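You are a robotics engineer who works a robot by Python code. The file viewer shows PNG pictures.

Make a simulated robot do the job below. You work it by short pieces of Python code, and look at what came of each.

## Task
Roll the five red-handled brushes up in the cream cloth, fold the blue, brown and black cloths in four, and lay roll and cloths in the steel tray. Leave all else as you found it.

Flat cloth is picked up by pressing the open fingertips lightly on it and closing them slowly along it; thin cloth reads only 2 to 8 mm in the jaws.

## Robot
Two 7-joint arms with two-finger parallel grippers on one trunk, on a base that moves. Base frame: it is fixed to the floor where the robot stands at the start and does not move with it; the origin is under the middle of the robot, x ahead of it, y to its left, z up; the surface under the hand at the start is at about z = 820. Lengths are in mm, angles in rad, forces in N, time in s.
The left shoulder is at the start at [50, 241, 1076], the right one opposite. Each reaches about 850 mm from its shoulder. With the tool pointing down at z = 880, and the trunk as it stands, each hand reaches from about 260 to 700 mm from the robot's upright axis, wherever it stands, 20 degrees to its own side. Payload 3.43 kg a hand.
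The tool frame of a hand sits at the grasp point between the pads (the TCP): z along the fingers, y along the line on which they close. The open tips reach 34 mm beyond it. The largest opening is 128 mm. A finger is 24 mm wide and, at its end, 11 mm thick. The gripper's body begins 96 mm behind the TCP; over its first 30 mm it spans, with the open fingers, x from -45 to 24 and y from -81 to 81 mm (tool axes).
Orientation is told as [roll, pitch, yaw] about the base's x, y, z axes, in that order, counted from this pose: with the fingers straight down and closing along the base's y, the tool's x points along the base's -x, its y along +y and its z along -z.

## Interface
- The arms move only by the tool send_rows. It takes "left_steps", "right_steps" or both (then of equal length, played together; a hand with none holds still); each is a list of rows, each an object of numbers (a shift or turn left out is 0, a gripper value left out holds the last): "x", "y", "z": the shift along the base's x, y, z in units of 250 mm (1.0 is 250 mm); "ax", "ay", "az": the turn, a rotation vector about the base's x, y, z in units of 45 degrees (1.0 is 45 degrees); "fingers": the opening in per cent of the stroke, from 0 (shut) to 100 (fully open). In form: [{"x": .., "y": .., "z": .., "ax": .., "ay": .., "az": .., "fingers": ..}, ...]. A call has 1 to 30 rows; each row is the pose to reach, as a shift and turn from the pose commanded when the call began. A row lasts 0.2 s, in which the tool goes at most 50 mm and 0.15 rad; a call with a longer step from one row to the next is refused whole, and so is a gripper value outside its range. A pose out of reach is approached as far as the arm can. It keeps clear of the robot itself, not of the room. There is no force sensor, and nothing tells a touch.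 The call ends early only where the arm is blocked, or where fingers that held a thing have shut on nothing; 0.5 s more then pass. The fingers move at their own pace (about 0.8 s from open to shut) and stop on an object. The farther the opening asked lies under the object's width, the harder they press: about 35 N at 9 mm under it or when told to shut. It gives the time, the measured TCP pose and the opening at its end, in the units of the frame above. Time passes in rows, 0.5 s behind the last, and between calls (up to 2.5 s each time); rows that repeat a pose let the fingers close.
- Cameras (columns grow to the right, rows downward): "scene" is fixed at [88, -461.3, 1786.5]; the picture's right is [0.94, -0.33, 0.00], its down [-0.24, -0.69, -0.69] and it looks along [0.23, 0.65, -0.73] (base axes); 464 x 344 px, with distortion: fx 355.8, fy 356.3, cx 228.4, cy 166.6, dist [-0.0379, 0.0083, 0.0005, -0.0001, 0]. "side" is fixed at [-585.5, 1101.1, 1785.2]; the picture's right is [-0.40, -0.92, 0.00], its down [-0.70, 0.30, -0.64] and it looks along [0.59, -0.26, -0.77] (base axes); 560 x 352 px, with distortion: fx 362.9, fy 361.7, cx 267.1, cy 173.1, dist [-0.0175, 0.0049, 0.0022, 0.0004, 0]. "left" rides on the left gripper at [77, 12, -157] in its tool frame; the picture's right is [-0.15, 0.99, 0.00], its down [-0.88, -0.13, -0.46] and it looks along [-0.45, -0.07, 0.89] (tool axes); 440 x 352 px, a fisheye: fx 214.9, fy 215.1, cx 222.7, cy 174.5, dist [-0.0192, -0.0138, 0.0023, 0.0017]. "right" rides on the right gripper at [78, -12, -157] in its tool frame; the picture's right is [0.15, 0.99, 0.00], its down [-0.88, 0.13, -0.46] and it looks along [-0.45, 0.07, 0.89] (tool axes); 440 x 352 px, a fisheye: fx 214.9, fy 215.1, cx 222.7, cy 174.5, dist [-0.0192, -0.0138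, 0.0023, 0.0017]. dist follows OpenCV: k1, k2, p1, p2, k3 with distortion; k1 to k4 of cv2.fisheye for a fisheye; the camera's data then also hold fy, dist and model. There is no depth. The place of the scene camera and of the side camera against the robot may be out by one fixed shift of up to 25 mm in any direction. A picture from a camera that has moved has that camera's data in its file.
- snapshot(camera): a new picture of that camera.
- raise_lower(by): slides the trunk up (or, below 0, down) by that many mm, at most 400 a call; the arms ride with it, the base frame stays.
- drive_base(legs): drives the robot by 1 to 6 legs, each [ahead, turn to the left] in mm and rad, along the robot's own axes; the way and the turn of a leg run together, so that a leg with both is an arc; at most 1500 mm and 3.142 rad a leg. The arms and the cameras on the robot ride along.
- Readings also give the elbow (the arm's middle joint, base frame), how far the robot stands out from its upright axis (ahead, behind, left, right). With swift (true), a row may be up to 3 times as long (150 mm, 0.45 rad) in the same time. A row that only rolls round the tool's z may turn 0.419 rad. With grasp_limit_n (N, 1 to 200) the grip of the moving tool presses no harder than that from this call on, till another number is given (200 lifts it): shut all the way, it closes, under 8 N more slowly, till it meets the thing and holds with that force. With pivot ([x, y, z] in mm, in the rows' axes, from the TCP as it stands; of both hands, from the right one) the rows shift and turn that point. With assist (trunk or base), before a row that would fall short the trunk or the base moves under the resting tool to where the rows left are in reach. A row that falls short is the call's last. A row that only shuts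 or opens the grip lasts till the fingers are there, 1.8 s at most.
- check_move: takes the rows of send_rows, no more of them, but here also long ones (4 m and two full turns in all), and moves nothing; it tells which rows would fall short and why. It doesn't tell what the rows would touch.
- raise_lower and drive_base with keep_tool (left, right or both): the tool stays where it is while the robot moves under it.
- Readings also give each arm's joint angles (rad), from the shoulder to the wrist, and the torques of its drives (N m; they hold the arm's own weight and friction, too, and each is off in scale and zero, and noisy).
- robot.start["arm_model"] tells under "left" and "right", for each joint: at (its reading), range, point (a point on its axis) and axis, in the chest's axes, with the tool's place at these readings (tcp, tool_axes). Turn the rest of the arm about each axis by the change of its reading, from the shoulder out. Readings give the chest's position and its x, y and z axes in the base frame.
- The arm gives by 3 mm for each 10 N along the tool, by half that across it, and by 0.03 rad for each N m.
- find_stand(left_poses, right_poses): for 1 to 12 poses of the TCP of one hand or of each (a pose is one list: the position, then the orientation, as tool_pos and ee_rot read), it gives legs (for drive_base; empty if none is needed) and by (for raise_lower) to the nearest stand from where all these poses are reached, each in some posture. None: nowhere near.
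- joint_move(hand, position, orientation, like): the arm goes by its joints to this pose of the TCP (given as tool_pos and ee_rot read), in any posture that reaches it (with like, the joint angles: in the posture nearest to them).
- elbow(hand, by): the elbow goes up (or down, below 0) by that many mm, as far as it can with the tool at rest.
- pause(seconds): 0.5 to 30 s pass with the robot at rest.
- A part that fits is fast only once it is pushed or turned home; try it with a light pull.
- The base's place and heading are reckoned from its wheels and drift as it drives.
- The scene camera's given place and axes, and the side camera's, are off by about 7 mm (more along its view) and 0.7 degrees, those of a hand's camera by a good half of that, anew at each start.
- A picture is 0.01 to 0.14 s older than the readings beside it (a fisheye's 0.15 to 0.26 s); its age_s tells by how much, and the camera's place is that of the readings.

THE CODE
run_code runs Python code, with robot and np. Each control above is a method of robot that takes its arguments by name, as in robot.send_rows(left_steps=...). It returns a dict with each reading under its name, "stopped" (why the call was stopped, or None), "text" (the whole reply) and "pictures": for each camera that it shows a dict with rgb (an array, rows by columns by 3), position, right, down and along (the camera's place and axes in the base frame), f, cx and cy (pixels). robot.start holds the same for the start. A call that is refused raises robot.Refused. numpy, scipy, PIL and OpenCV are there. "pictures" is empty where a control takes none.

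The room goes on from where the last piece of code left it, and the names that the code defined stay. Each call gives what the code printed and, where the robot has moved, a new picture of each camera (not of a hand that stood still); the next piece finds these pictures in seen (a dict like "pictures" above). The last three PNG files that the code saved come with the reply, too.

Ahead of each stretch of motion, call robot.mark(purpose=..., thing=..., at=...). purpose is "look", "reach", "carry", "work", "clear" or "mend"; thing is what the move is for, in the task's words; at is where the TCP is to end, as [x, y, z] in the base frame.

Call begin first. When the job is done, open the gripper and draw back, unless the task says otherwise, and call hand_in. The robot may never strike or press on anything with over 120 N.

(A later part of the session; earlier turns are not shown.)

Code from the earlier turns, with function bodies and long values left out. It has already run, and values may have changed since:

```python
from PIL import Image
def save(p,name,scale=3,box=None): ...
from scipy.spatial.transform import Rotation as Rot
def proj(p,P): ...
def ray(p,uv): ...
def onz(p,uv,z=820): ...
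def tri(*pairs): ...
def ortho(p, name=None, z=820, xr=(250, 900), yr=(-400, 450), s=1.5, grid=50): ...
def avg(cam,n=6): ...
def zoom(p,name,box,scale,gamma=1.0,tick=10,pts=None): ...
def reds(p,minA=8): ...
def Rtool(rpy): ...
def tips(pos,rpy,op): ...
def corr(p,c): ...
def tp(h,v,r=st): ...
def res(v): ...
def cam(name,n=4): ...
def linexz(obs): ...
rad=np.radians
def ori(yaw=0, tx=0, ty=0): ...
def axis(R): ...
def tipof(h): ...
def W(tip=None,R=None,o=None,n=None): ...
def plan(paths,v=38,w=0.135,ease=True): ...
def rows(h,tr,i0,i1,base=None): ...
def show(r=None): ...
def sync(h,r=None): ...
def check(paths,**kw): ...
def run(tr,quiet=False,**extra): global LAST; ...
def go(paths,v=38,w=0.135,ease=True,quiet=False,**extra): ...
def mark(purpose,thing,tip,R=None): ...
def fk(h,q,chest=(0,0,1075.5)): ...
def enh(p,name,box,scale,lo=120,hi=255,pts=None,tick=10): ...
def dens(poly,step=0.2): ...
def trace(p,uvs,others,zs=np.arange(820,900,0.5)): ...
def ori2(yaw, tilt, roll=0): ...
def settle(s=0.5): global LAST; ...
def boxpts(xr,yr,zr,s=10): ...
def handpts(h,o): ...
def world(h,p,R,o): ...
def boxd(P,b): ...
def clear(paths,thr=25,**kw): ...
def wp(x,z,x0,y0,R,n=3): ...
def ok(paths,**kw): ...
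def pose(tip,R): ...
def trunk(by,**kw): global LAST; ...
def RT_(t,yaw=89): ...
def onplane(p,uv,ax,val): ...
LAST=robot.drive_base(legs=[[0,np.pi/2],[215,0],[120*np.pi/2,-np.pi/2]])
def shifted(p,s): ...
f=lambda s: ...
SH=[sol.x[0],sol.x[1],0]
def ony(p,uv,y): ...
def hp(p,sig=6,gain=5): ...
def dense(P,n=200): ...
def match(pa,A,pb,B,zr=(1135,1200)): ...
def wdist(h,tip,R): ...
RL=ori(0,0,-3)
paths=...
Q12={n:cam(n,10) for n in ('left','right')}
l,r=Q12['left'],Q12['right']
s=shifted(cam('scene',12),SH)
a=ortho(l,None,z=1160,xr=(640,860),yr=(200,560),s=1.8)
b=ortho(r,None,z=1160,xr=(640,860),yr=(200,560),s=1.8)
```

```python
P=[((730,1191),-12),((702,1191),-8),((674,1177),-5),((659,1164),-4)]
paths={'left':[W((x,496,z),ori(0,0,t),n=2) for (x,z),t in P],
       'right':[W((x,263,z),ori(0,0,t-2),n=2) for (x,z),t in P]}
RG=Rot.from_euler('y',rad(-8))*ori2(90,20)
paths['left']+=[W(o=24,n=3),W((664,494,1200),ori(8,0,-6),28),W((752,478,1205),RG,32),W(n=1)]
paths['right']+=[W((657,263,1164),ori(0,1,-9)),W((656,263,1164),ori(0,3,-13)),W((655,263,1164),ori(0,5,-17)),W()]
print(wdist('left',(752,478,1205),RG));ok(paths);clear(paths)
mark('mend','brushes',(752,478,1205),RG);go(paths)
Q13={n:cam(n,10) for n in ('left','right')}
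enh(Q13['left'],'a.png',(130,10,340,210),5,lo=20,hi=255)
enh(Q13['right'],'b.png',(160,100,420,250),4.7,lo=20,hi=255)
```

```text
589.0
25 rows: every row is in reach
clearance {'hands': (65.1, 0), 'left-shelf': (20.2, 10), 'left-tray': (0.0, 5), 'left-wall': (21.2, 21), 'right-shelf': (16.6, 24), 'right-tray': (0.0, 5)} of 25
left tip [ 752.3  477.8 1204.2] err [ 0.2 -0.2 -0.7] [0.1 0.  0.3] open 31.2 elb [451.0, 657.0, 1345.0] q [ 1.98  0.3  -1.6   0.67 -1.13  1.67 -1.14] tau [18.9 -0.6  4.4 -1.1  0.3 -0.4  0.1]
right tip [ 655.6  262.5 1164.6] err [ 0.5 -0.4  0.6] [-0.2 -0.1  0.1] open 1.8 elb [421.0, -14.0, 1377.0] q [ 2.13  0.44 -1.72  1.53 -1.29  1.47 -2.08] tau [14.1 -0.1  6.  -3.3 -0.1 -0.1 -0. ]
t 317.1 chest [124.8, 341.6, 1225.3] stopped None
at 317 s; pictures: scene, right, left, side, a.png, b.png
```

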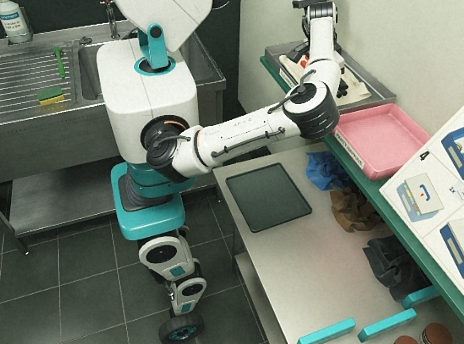

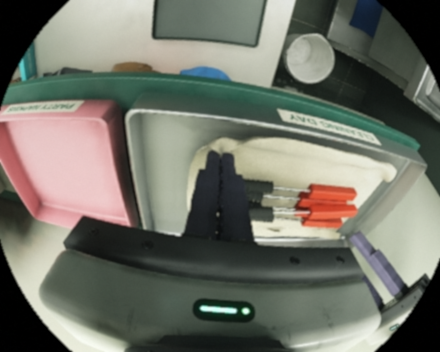

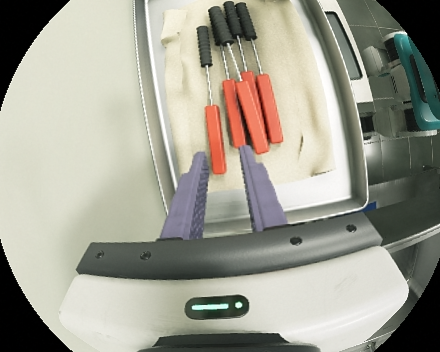

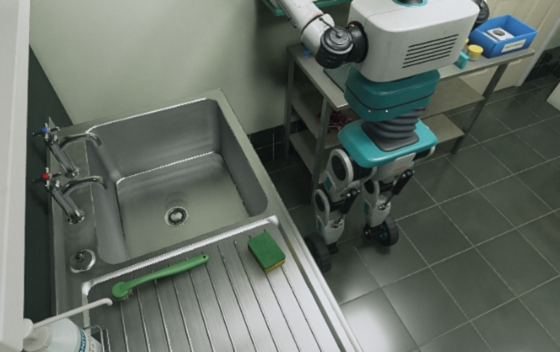

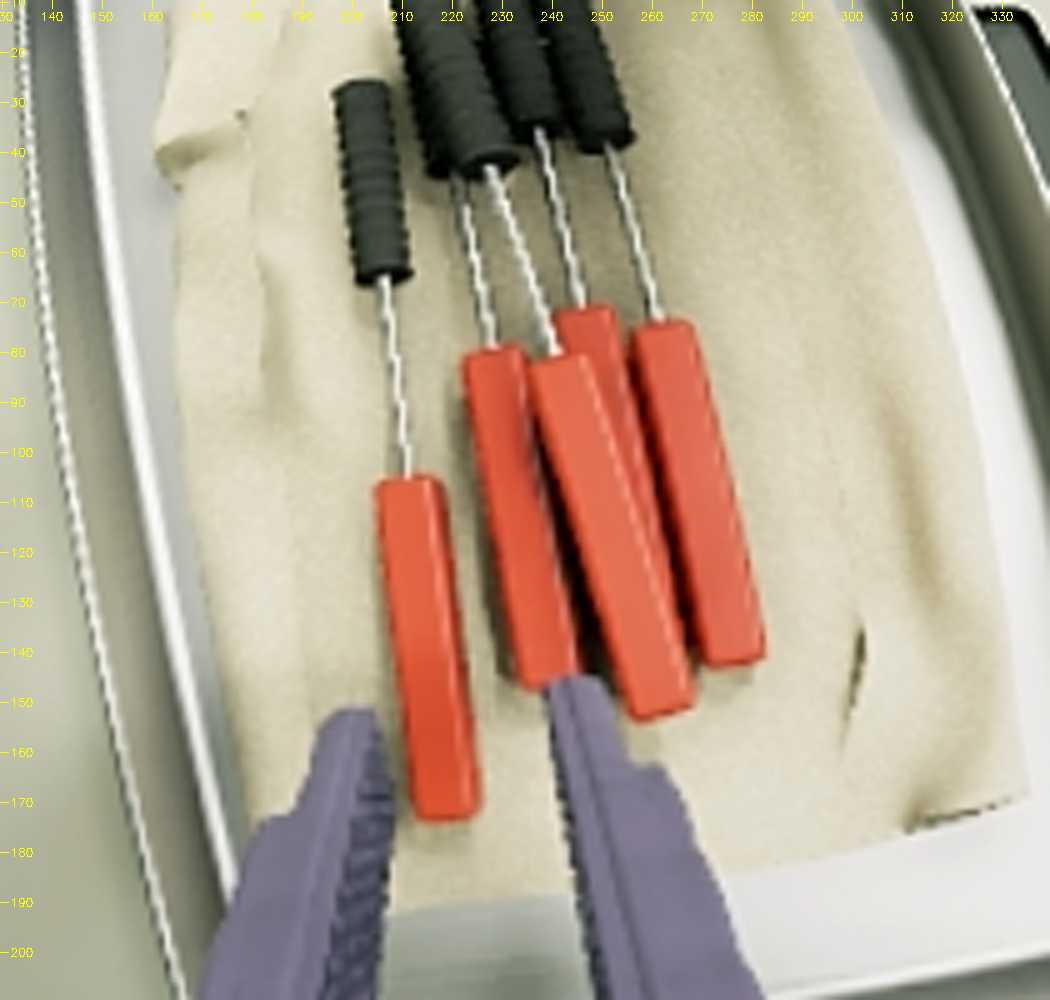

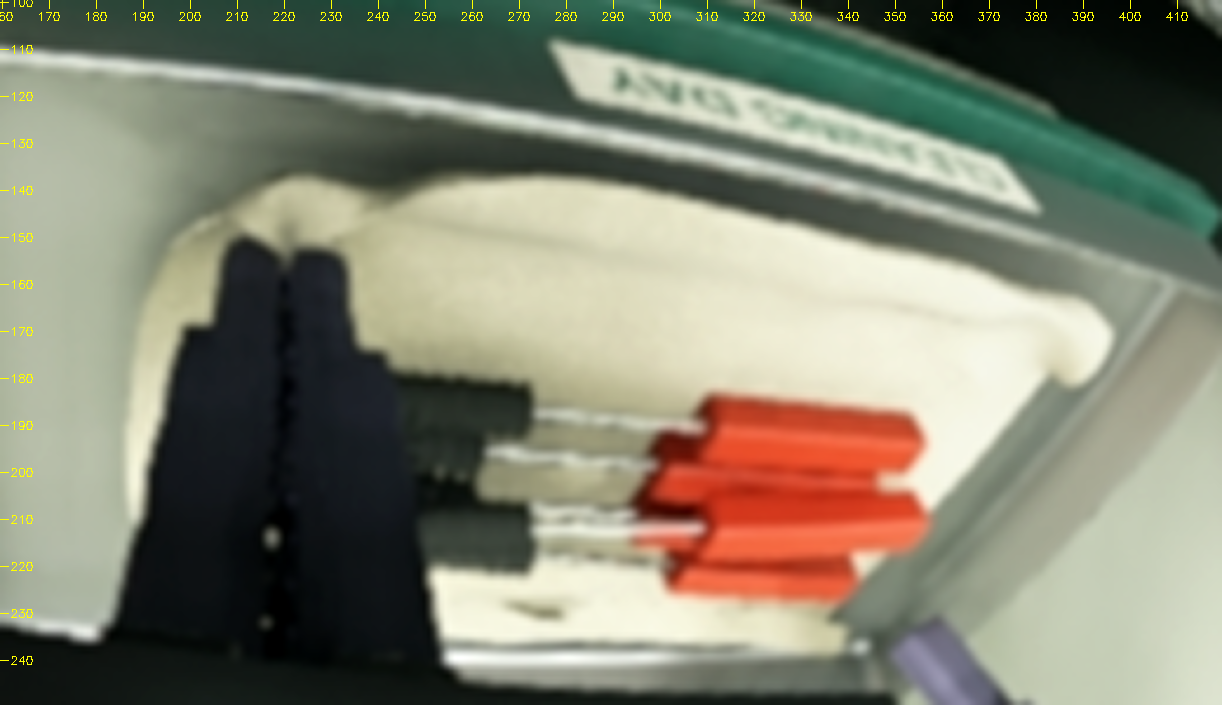

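```python
l,r=Q13['left'],Q13['right']
for nm,a,b,z in [('1',(262.5,74),(276.5,142.5),1161.5),('2',(246.5,71),(259,138),1161.5),('3',(228.5,79.5),(239.5,147),1161.5),('4',(241.5,81.5),(262,152.5),1177),('5',(211,105),(219,174),1161.5)]:
    print(nm,onz(l,a,z).round(1),onz(l,b,z).round(1))
print('bristle bases',[tuple(onz(l,a,z).round(0)) for a,z in [((251,38.5),1154),((237.5,34.5),1154),((221,45),1154),((227.5,42.5),1169),((206.5,65),1154)]])
print('tips',[tuple(onz(l,a,z).round(0)) for a,z in [((240,2),1158),((227,1),1158),((214,6),1174),((202,26),1158)]])
print('joints',tri((l,(261,73.5)),(r,(309,190.5))),tri((l,(240.5,80.5)),(r,(309,212))))
print('near corner',tri((l,(311.5,176)),(r,(388,182))),tri((l,(335,168.5)),(r,(396,170))))
zoom(hp(l),'a.png',(150,0,345,200),5.5,tick=10)
```

```text
1 [ 699.2  385.4 1161.5] [ 695.7  467.8 1161.5]
2 [ 717.2  378.7 1161.5] [ 714.9  460.4 1161.5]
3 [ 739.9  385.9 1161.5] [ 738.5  467.8 1161.5]
4 [ 724.3  395.9 1177. ] [ 713.5  476.6 1177. ]
5 [ 765.   413.6 1161.5] [ 766.8  496.1 1161.5]
bristle bases [(np.float64(704.0), np.float64(331.0), np.float64(1154.0)), (np.float64(720.0), np.float64(321.0), np.float64(1154.0)), (np.float64(743.0), np.float64(333.0), np.float64(1154.0)), (np.float64(733.0), np.float64(339.0), np.float64(1169.0)), (np.float64(765.0), np.float64(358.0), np.float64(1154.0))]
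tips [(np.float64(707.0), np.float64(267.0), np.float64(1158.0)), (np.float64(724.0), np.float64(260.0), np.float64(1158.0)), (np.float64(741.0), np.float64(278.0), np.float64(1174.0)), (np.float64(763.0), np.float64(297.0), np.float64(1158.0))]
joints (array([ 697.7,  385.1, 1155.1]), [4.0, 4.0]) (array([ 723.3,  394.7, 1170.1]), [3.2, 3.2])
near corner (array([ 655.9,  512.3, 1163.3]), [3.4, 3.4]) (array([ 628.2,  505.3, 1166.7]), [1.7, 1.7])
at 317 s; pictures: a.png
```

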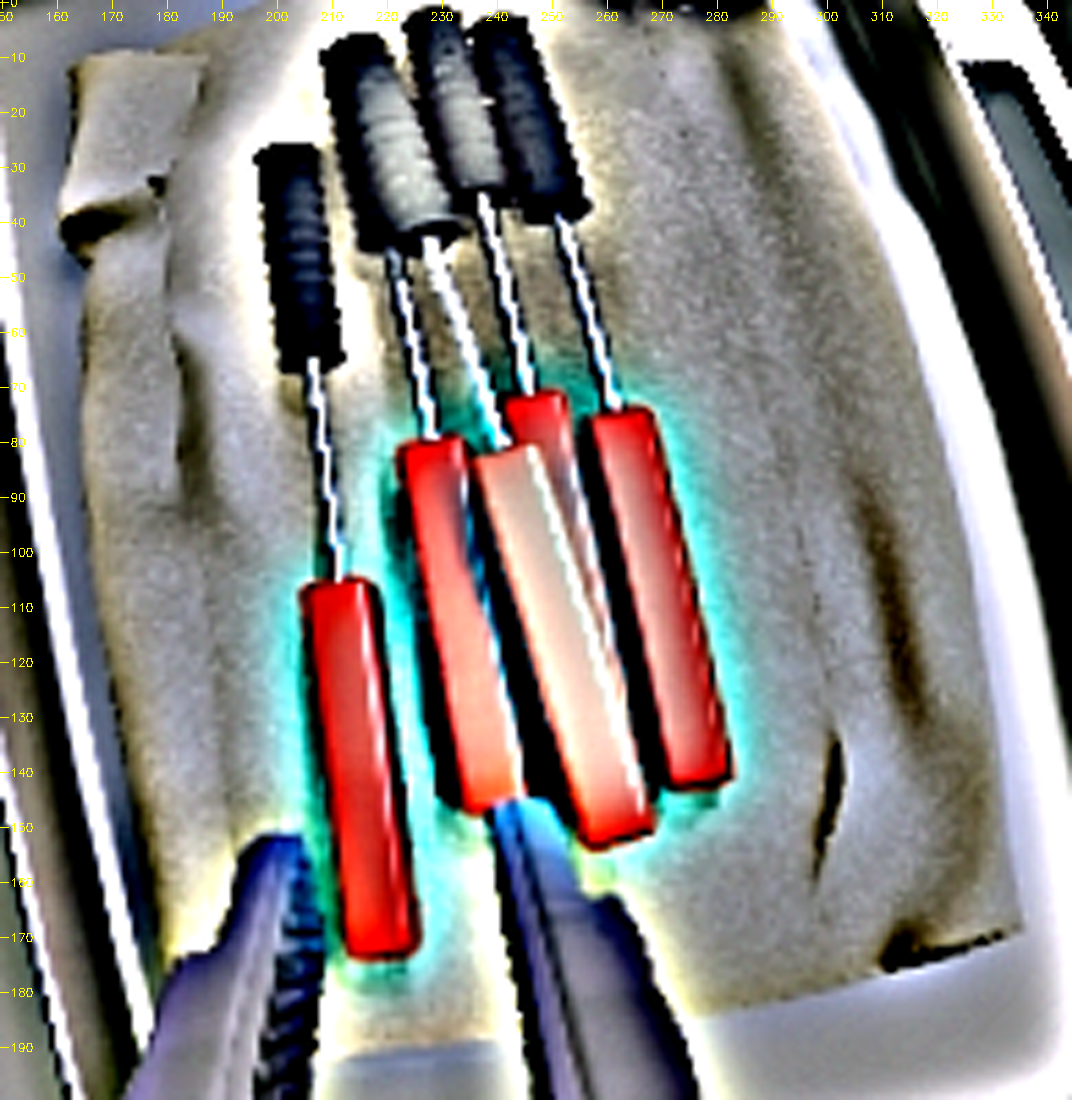

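```python
l,r=cam('left',10),cam('right',10)
print(np.abs(l['rgb'].astype(float)-Q13['left']['rgb']).mean(),l['position']-Q13['left']['position'])
enh(l,'a.png',(130,10,340,210),5,lo=20,hi=255)
enh(r,'b.png',(240,160,380,240),8,lo=20,hi=255)
print('joints',tri((l,(261,73.5)),(r,(309,190.5))),tri((l,(240.5,80.5)),(r,(309,212))))
```

```text
1.5005595730027548 [0. 0. 0.]
joints (array([ 697.7,  385.1, 1155.1]), [4.0, 4.0]) (array([ 723.3,  394.7, 1170.1]), [3.2, 3.2])
at 317 s; pictures: a.png, b.png
```

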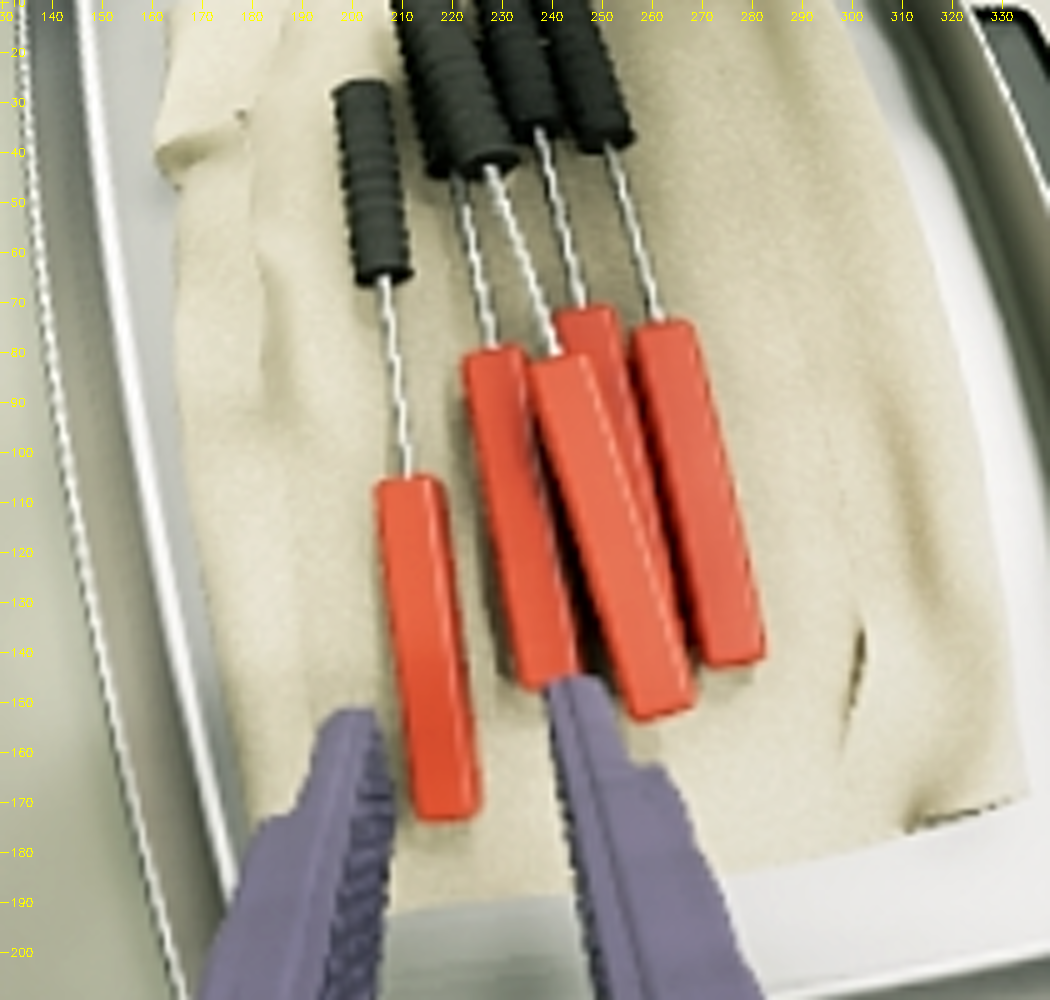

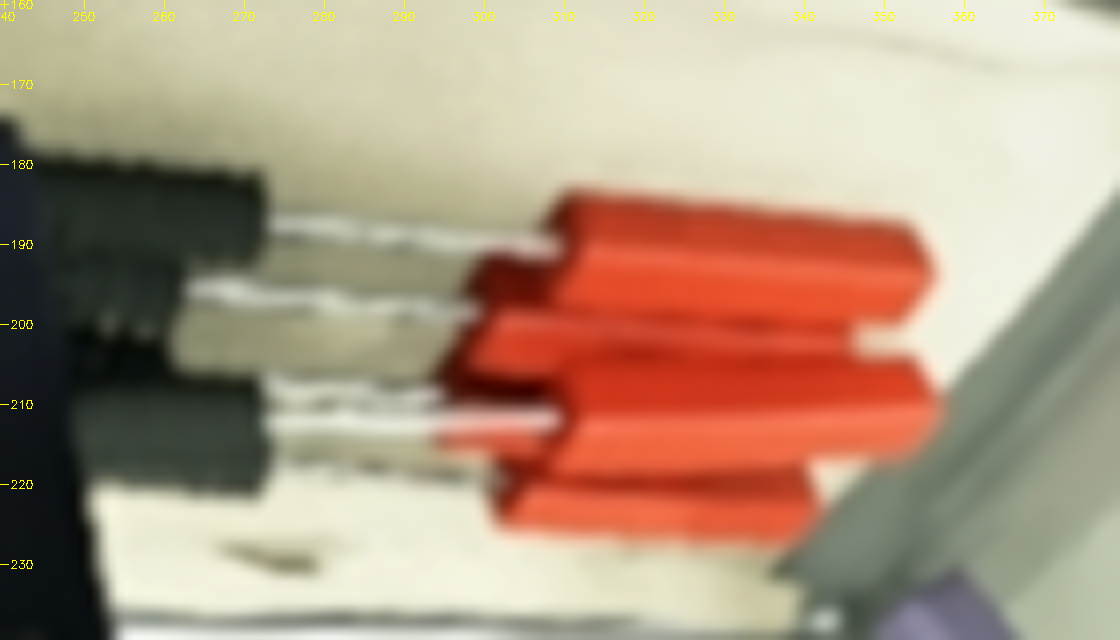

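```python
settle();l,r=cam('left',10),cam('right',10)
print(np.abs(l['rgb'].astype(float)-Q13['left']['rgb']).mean(),l['position']-Q13['left']['position'])
enh(l,'a.png',(130,10,340,210),5,lo=20,hi=255)
print('right only',onz(r,(309,190.5),1154).round(1),onz(r,(299,198.5),1154).round(1),onz(r,(295,209),1154).round(1),onz(r,(309,212),1170).round(1),onz(r,(302,219.5),1154).round(1))
```

```text
10.652522382920111 [-0.10563379 -0.09808496  0.29942276]
right only [ 695.   387.4 1154. ] [ 711.9  380.1 1154. ] [ 734.9  384.8 1154. ] [ 719.9  395.4 1170. ] [ 760.5  409.8 1154. ]
at 318 s; pictures: scene, side, a.png
```

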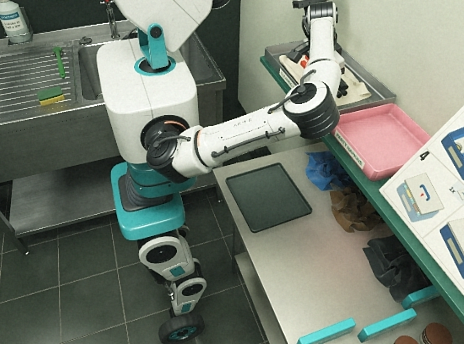

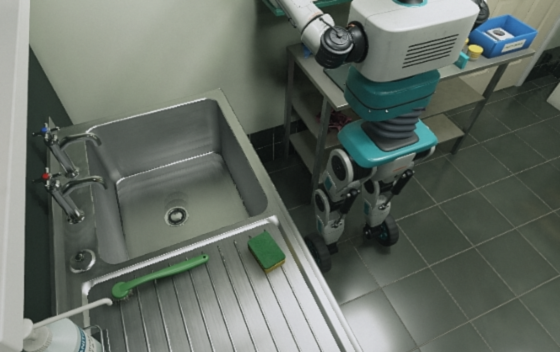

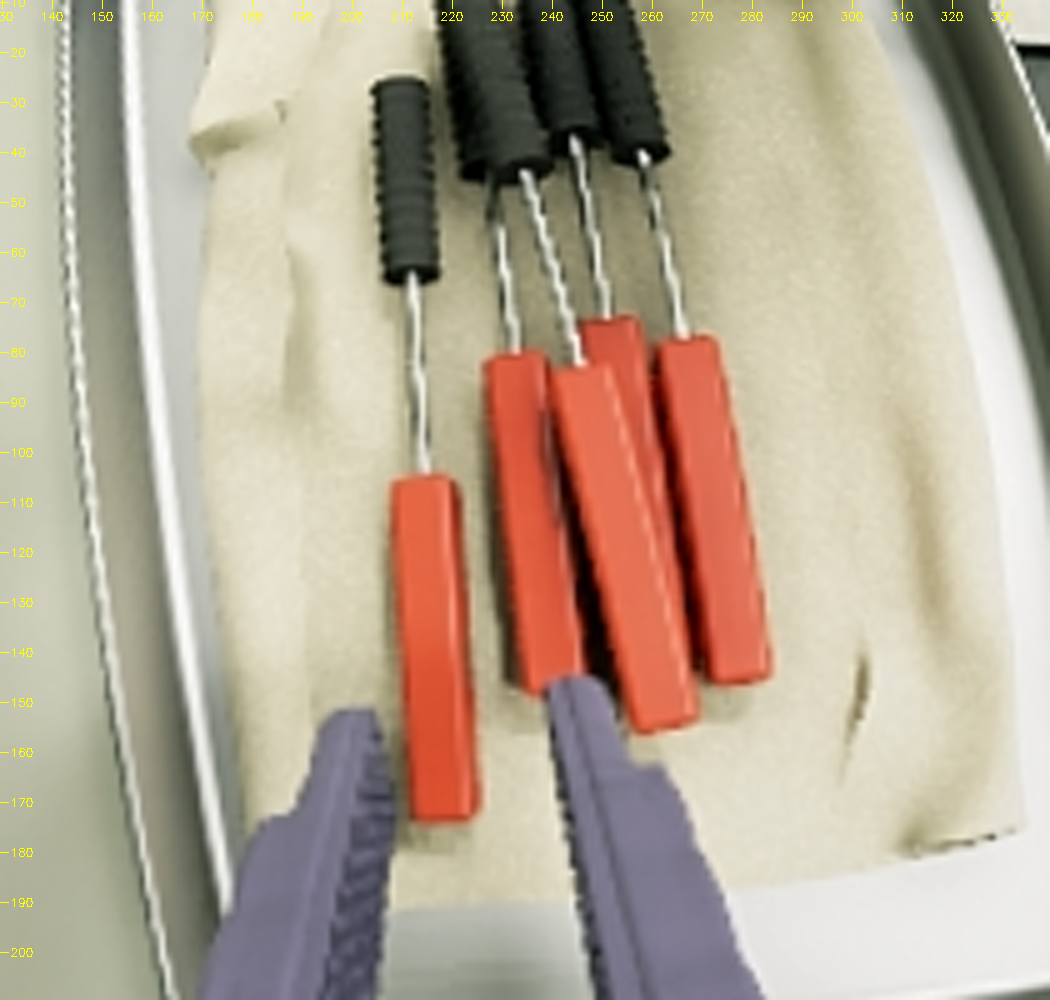

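```python
for nm,a,b,z in [('1',(267.5,77),(277.5,145.5),1161.5),('2',(251.5,73),(261,140),1161.5),('3',(232.5,80),(240,148),1161.5),('4',(246,83),(262.5,155),1177),('5',(214,105),(218.5,174),1161.5)]:
    print(nm,onz(l,a,z).round(1),onz(l,b,z).round(1))
print('bristle bases',[tuple(int(v) for v in onz(l,a,z).round(0)) for a,z in [((258,40),1154),((244.5,36.5),1154),((228,46),1154),((234.5,43.5),1169),((212,64.5),1154)]])
print('joints',tri((l,(266,76.5)),(r,(309,190.5))),tri((l,(245.5,82)),(r,(309,212))))
print('near corner',tri((l,(310,181)),(r,(388,182))),tri((l,(334.5,175)),(r,(396,170))))
print('cloth edges', onz(l,(225,191),1145.5).round(0), 'far corner R',onz(l,(191,9),1150).round(0))
```

```text
1 [ 694.   389.7 1161.5] [ 695.1  471.3 1161.5]
2 [ 711.7  382.  1161.5] [ 713.1  462.8 1161.5]
3 [ 735.3  387.1 1161.5] [ 738.3  468.8 1161.5]
4 [ 719.7  398.2 1177. ] [ 713.5  479.2 1177. ]
5 [ 761.5  414.  1161.5] [ 767.7  495.8 1161.5]
bristle bases [(695, 334, 1154), (711, 326, 1154), (734, 336, 1154), (725, 342, 1169), (758, 358, 1154)]
joints (array([ 694.9,  386.9, 1154.4]), [0.4, 0.4]) (array([ 720. ,  395.1, 1170.1]), [0.3, 0.3])
near corner (array([ 658.4,  518.3, 1159.9]), [2.7, 2.7]) (array([ 629.8,  512.7, 1163.1]), [0.1, 0.1])
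cloth edges [ 766.  520. 1146.] far corner R [ 778.  253. 1150.]
at 318 s; pictures: none, as the robot has not moved
```

```python
RG=ori2(90,20);RG1=Rot.from_euler('y',rad(-3))*ori2(90,20);RB=Rot.from_euler('y',rad(-7))*ori2(90,20)
paths={'left':[W((731,452,1186),RG1,100,n=4),W((730,441,1155),RG,100,n=3),W(o=74,n=4)]}
print([wdist('left',q['tip'],q['R']) for q in paths['left'][:2]]);ok(paths)
mark('mend','brushes',(730,441,1155),RG);go(paths,quiet=True)
go({'left':[W(o=0,n=1)]},grasp_limit_n=10)
paths={'left':[W(o=76,n=2),W((732,450,1184),Rot.from_euler('y',rad(-4))*ori2(90,20),74,n=2),W((752,488,1187),RB,32,n=3),W(n=2)]}
print([wdist('left',q['tip'],q['R']) for q in paths['left'][1:3]]);ok(paths);go(paths)
l,r=cam('left',10),cam('right',10)
enh(l,'a.png',(130,10,340,210),5,lo=20,hi=255)
enh(r,'b.png',(240,160,380,240),8,lo=20,hi=255)
```

```text
[585.0, 587.0]
11 rows: every row is in reach
left tip [ 729.9  440.5 1154.8] err [-0.2 -0.5 -0.2] [ 0.  -0.3 -0.1] open 63.1 elb [462.0, 644.0, 1327.0] q [ 1.92  0.26 -1.65  0.71 -1.05  1.66 -1.06] tau [18.4 -0.1  4.4 -1.6  0.4 -0.2  0.1]
right tip [ 655.6  262.2 1164.4] err [ 0.6 -0.7  0.4] [-0.2 -0.   0.1] open 1.8 elb [421.0, -14.0, 1377.0] q [ 2.13  0.44 -1.72  1.53 -1.29  1.47 -2.08] tau [14.1  0.2  6.  -3.  -0.2 -0.2  0. ]
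t 325.8 chest [125.0, 341.3, 1225.0] stopped None
[581.0, 587.0]
9 rows: every row is in reach
left tip [ 752.2  488.5 1186.7] err [ 0.1  0.6 -0.3] [-0.  -0.2 -0.1] open 58.0 elb [451.0, 668.0, 1339.0] q [ 1.96  0.34 -1.64  0.7  -1.1   1.65 -1.16] tau [18.3 -0.4  4.4 -1.1  0.4 -0.4  0. ]
right tip [ 655.7  262.1 1164.4] err [ 0.7 -0.8  0.4] [-0.2 -0.   0.1] open 1.8 elb [421.0, -14.0, 1377.0] q [ 2.13  0.44 -1.72  1.53 -1.29  1.47 -2.08] tau [14.1  0.2  6.1 -2.8 -0.1 -0.2 -0. ]
t 333.7 chest [125.0, 341.2, 1225.0] stopped None
at 335 s; pictures: scene, left, side, a.png, b.png
```

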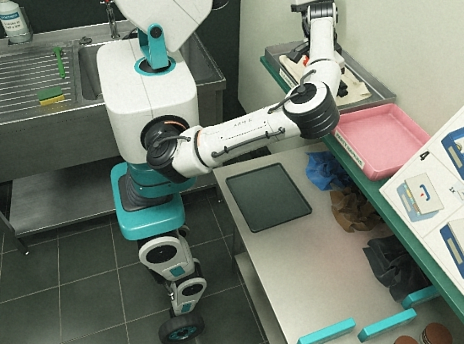

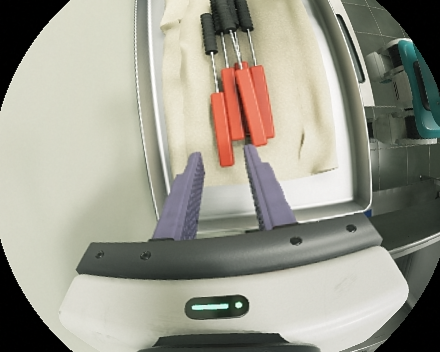

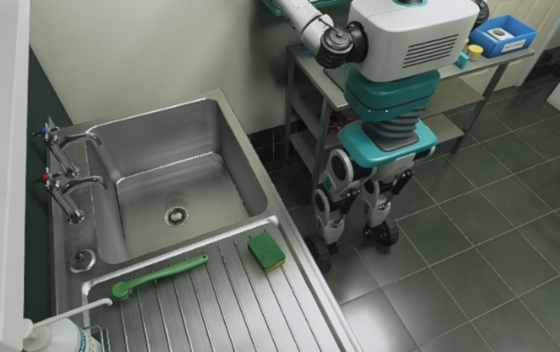

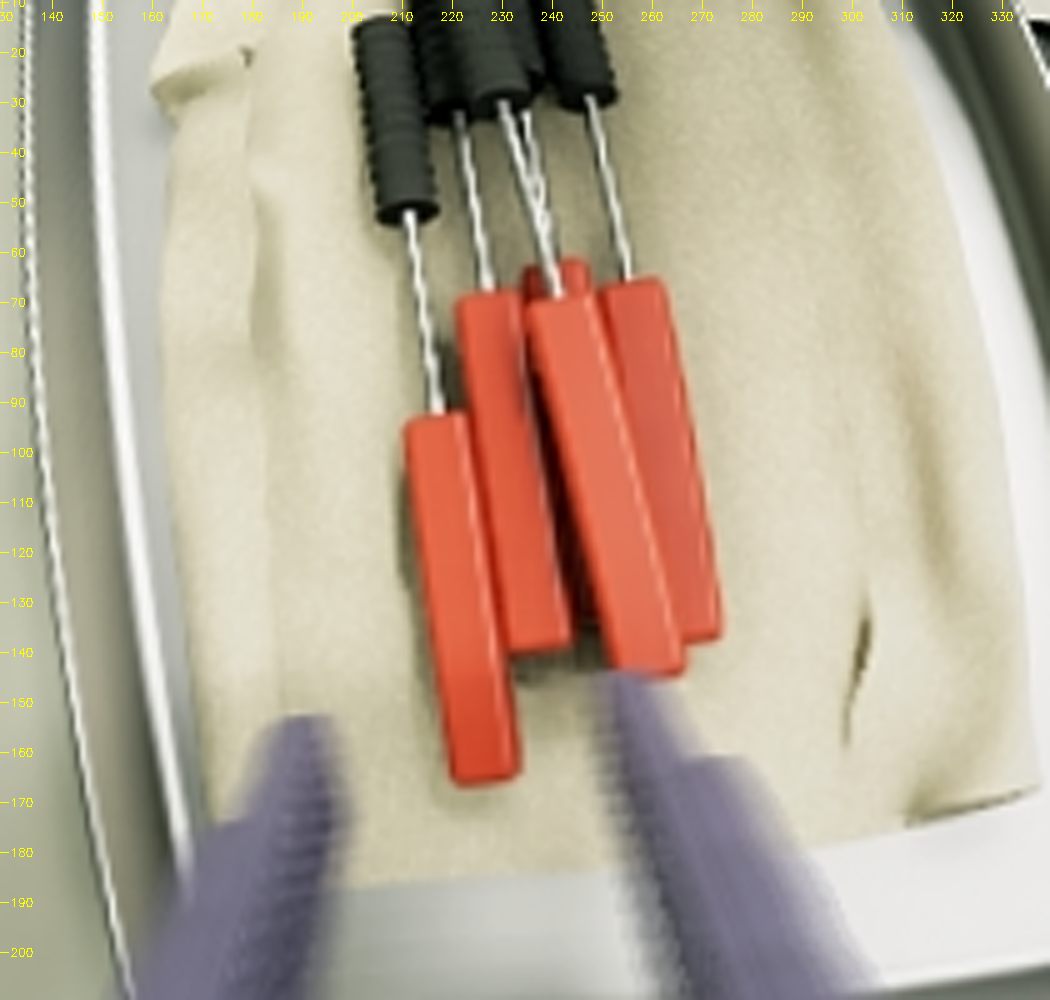

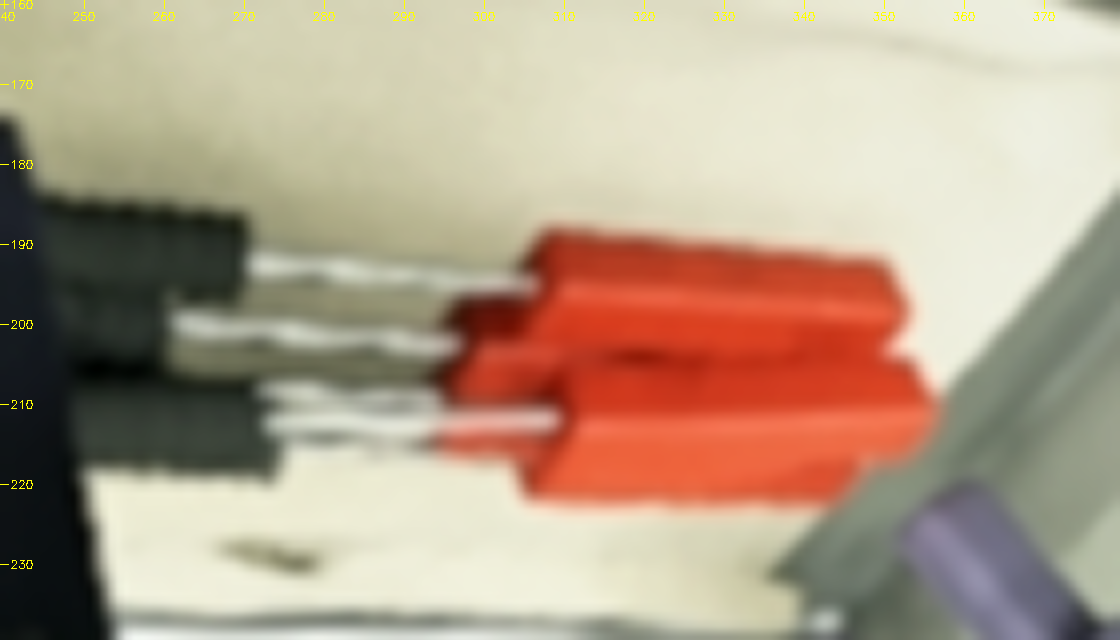

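```python
for nm,a,b,z in [('1',(256,65.5),(267,137.5),1161.5),('3',(227.5,68),(237,139.5),1161.5),('4',(241.5,69),(259,145),1177),('5',(217,92.5),(226,166.5),1161.5)]:
    print(nm,onz(l,a,z).round(1),onz(l,b,z).round(1))
b5=onz(l,(226,166.5),1161.5);x5=b5[0];yb=b5[1]
yg=yb-7
paths={'left':[W((x5-1,yg,1175),RB,30,n=3),W((x5,yg,1155.5),RB,28,n=2)]}
ok(paths);mark('mend','brushes',(x5,yg,1155.5),RB);go(paths,grasp_limit_n=25)
go({'left':[W(o=0,n=1)]})
RG2=Rot.from_euler('y',rad(-1))*ori2(90,20)
if 12<LAST['left_opening']<20:
    paths={'left':[W((x5,yg+1,1165),Rot.from_euler('y',rad(-6))*ori2(90,20),n=1),W((x5-3,yg+3,1173.5),Rot.from_euler('y',rad(-3.5))*ori2(90,20),n=2),W((729.5,yg+4,1171.5),RG2,n=5),W((729.5,yg+4,1169),n=2),W(n=2)]}
    ok(paths);mark('mend','brushes',(729.5,yg+4,1169),RG2);go(paths)
l,r=cam('left',10),cam('right',10)
enh(l,'a.png',(130,0,340,200),5,lo=20,hi=255)
enh(r,'b.png',(240,160,380,240),8,lo=20,hi=255)
```

```text
1 [ 704.3  390.5 1161.5] [ 705.7  472.2 1161.5]
3 [ 736.   388.1 1161.5] [ 737.7  470.1 1161.5]
4 [ 720.5  398.  1177. ] [ 715.2  479.  1177. ]
5 [ 751.8  414.9 1161.5] [ 753.7  497.3 1161.5]
5 rows: every row is in reach
left tip [ 753.9  490.1 1155.4] err [ 0.1 -0.2 -0.1] [-0.  -0.2 -0.1] open 28.0 elb [451.0, 683.0, 1324.0] q [ 1.92  0.39 -1.64  0.8  -1.11  1.58 -1.13] tau [18.9 -1.2  4.9 -1.6  0.4 -0.2  0.1]
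right tip [ 655.7  262.1 1164.4] err [ 0.7 -0.8  0.4] [-0.2 -0.   0.1] open 1.8 elb [421.0, -14.0, 1377.0] q [ 2.13  0.44 -1.72  1.53 -1.29  1.47 -2.08] tau [14.2  0.2  6.1 -2.9 -0.1 -0.2 -0. ]
t 336.7 chest [125.0, 341.2, 1225.0] stopped None
left tip [ 753.7  489.9 1155.8] err [-0.1 -0.4  0.3] [-0.  -0.2 -0.1] open 15.0 elb [451.0, 683.0, 1324.0] q [ 1.92  0.39 -1.64  0.8  -1.11  1.58 -1.13] tau [18.5 -1.4  4.7 -1.5  0.3 -0.1  0.1]
right tip [ 655.5  262.2 1164.5] err [ 0.5 -0.7  0.5] [-0.2 -0.   0.1] open 1.8 elb [421.0, -14.0, 1377.0] q [ 2.13  0.44 -1.72  1.53 -1.29  1.47 -2.08] tau [14.   0.4  6.1 -2.8 -0.1 -0.2  0. ]
t 337.8 chest [124.9, 341.2, 1225.1] stopped None
12 rows: every row is in reach
left tip [ 729.5  493.6 1170.5] err [-0.  -0.6  1.5] [-0.2 -0.1  0. ] open 15.0 elb [452.0, 674.0, 1330.0] q [ 1.94  0.36 -1.63  0.72 -1.07  1.72 -1.12] tau [16.4 -0.8  3.8 -1.2  0.2  0.   0. ]
right tip [ 655.4  262.1 1164.5] err [ 0.4 -0.8  0.5] [-0.2 -0.   0.1] open 1.8 elb [421.0, -14.0, 1377.0] q [ 2.13  0.44 -1.72  1.53 -1.29  1.47 -2.08] tau [14.   0.1  6.  -2.9 -0.1 -0.2 -0. ]
t 340.3 chest [124.8, 341.2, 1225.1] stopped None
at 340 s; pictures: scene, left, side, a.png, b.png
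```

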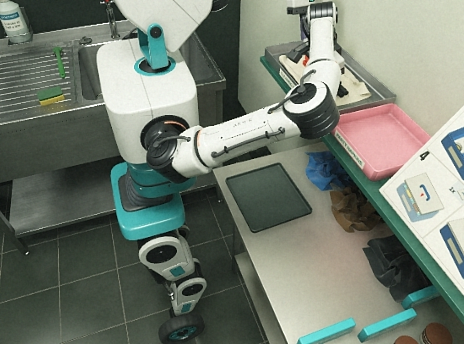

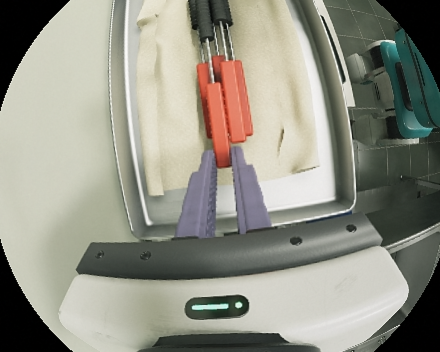

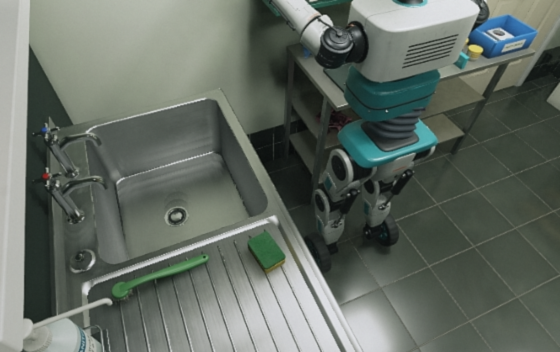

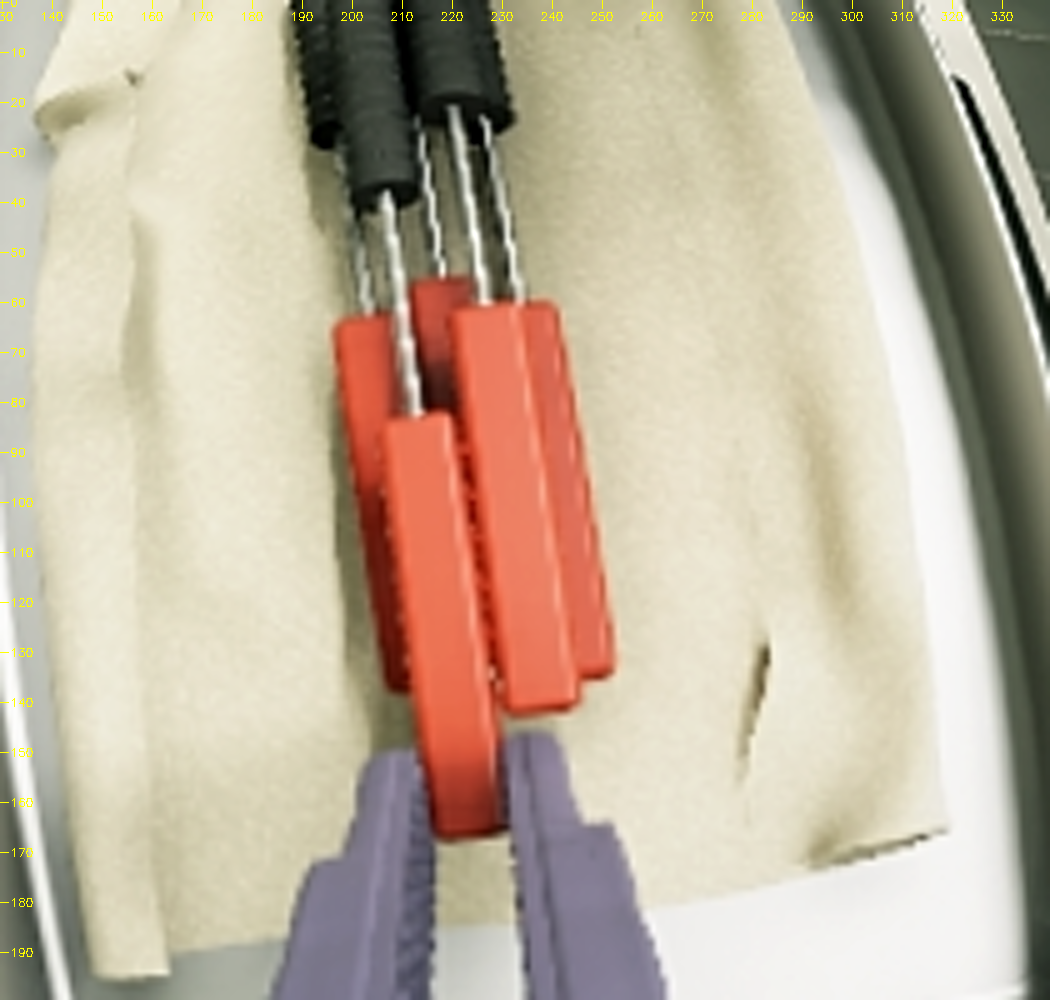

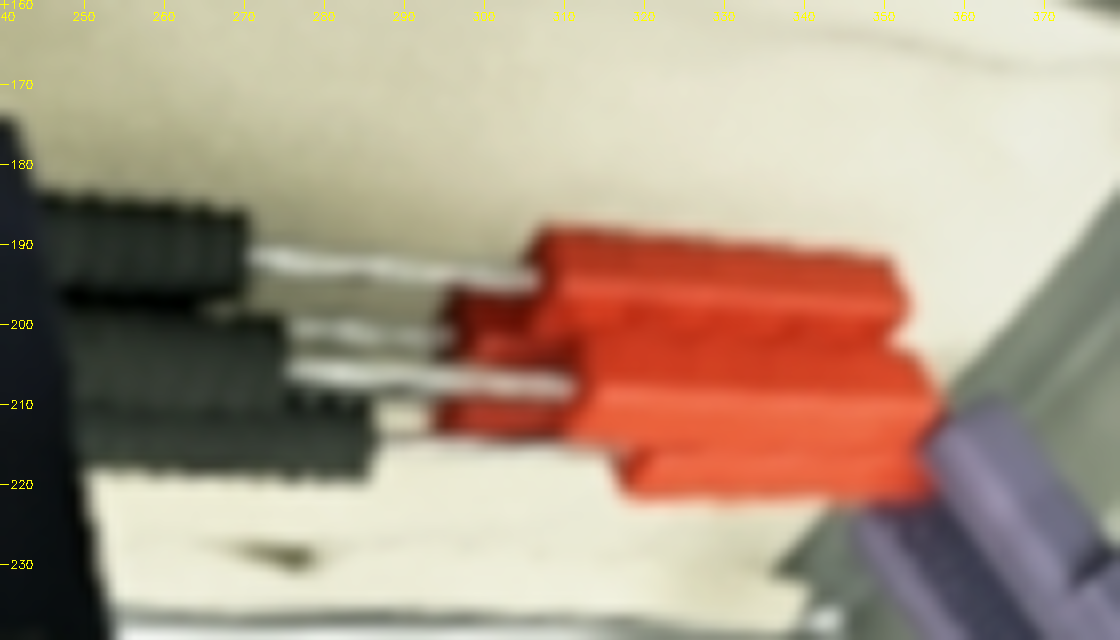

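```python
RL=ori(0,0,-3)
paths={'left':[W(o=24,n=2),W((728,497,1196),RG2,28,n=2),W((690,502,1205),ori2(48,8),34),W((652,503,1186),RL,38),W(n=2)],
       'right':[W(),W(),W((660,263,1165),ori(0,2,-11)),W((662,263,1166),ori(0,0,-6)),W()]}
ok(paths);clear(paths);mark('mend','inner flap of the cream cloth',(652,503,1153),RL);go(paths,grasp_limit_n=200)
l,r=cam('left',10),cam('right',10)
enh(l,'a.png',(60,90,300,245),5,lo=20,hi=255)
zoom(hp(l),'b.png',(170,105,270,185),10,tick=10,pts=[[640,484,1153],[664,484,1153],[640,522,1153],[664,522,1153]])
zoom(hp(r),'c.png',(320,135,420,215),10,tick=10,pts=[[640,484,1153],[664,484,1153],[640,522,1153],[664,522,1153]])
```

```text
19 rows: every row is in reach
clearance {'hands': (71.5, 15), 'left-shelf': (21.5, 1), 'left-tray': (0.0, 0), 'right-shelf': (16.6, 3), 'right-tray': (0.0, 0)} of 19
left tip [ 652.3  502.3 1185.9] err [ 0.3 -0.6 -0.1] [-0.1 -0.1 -0.1] open 37.0 elb [431.0, 698.0, 1358.0] q [ 2.05  0.44 -1.61  1.22 -1.25  1.84 -2.33] tau [15.8 -0.4  5.4 -2.2  0.1 -0.   0.1]
right tip [ 662.6  262.3 1166.2] err [ 0.5 -0.6  0.2] [-0.1 -0.2  0.1] open 1.8 elb [441.0, 40.0, 1374.0] q [ 2.09  0.26 -1.73  1.18 -1.18  1.68 -2.23] tau [15.9  1.3  5.5 -2.5  0.  -0.1  0. ]
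t 344.5 chest [125.1, 341.0, 1225.3] stopped None
at 345 s; pictures: scene, right, left, side, a.png, b.png, c.png
```

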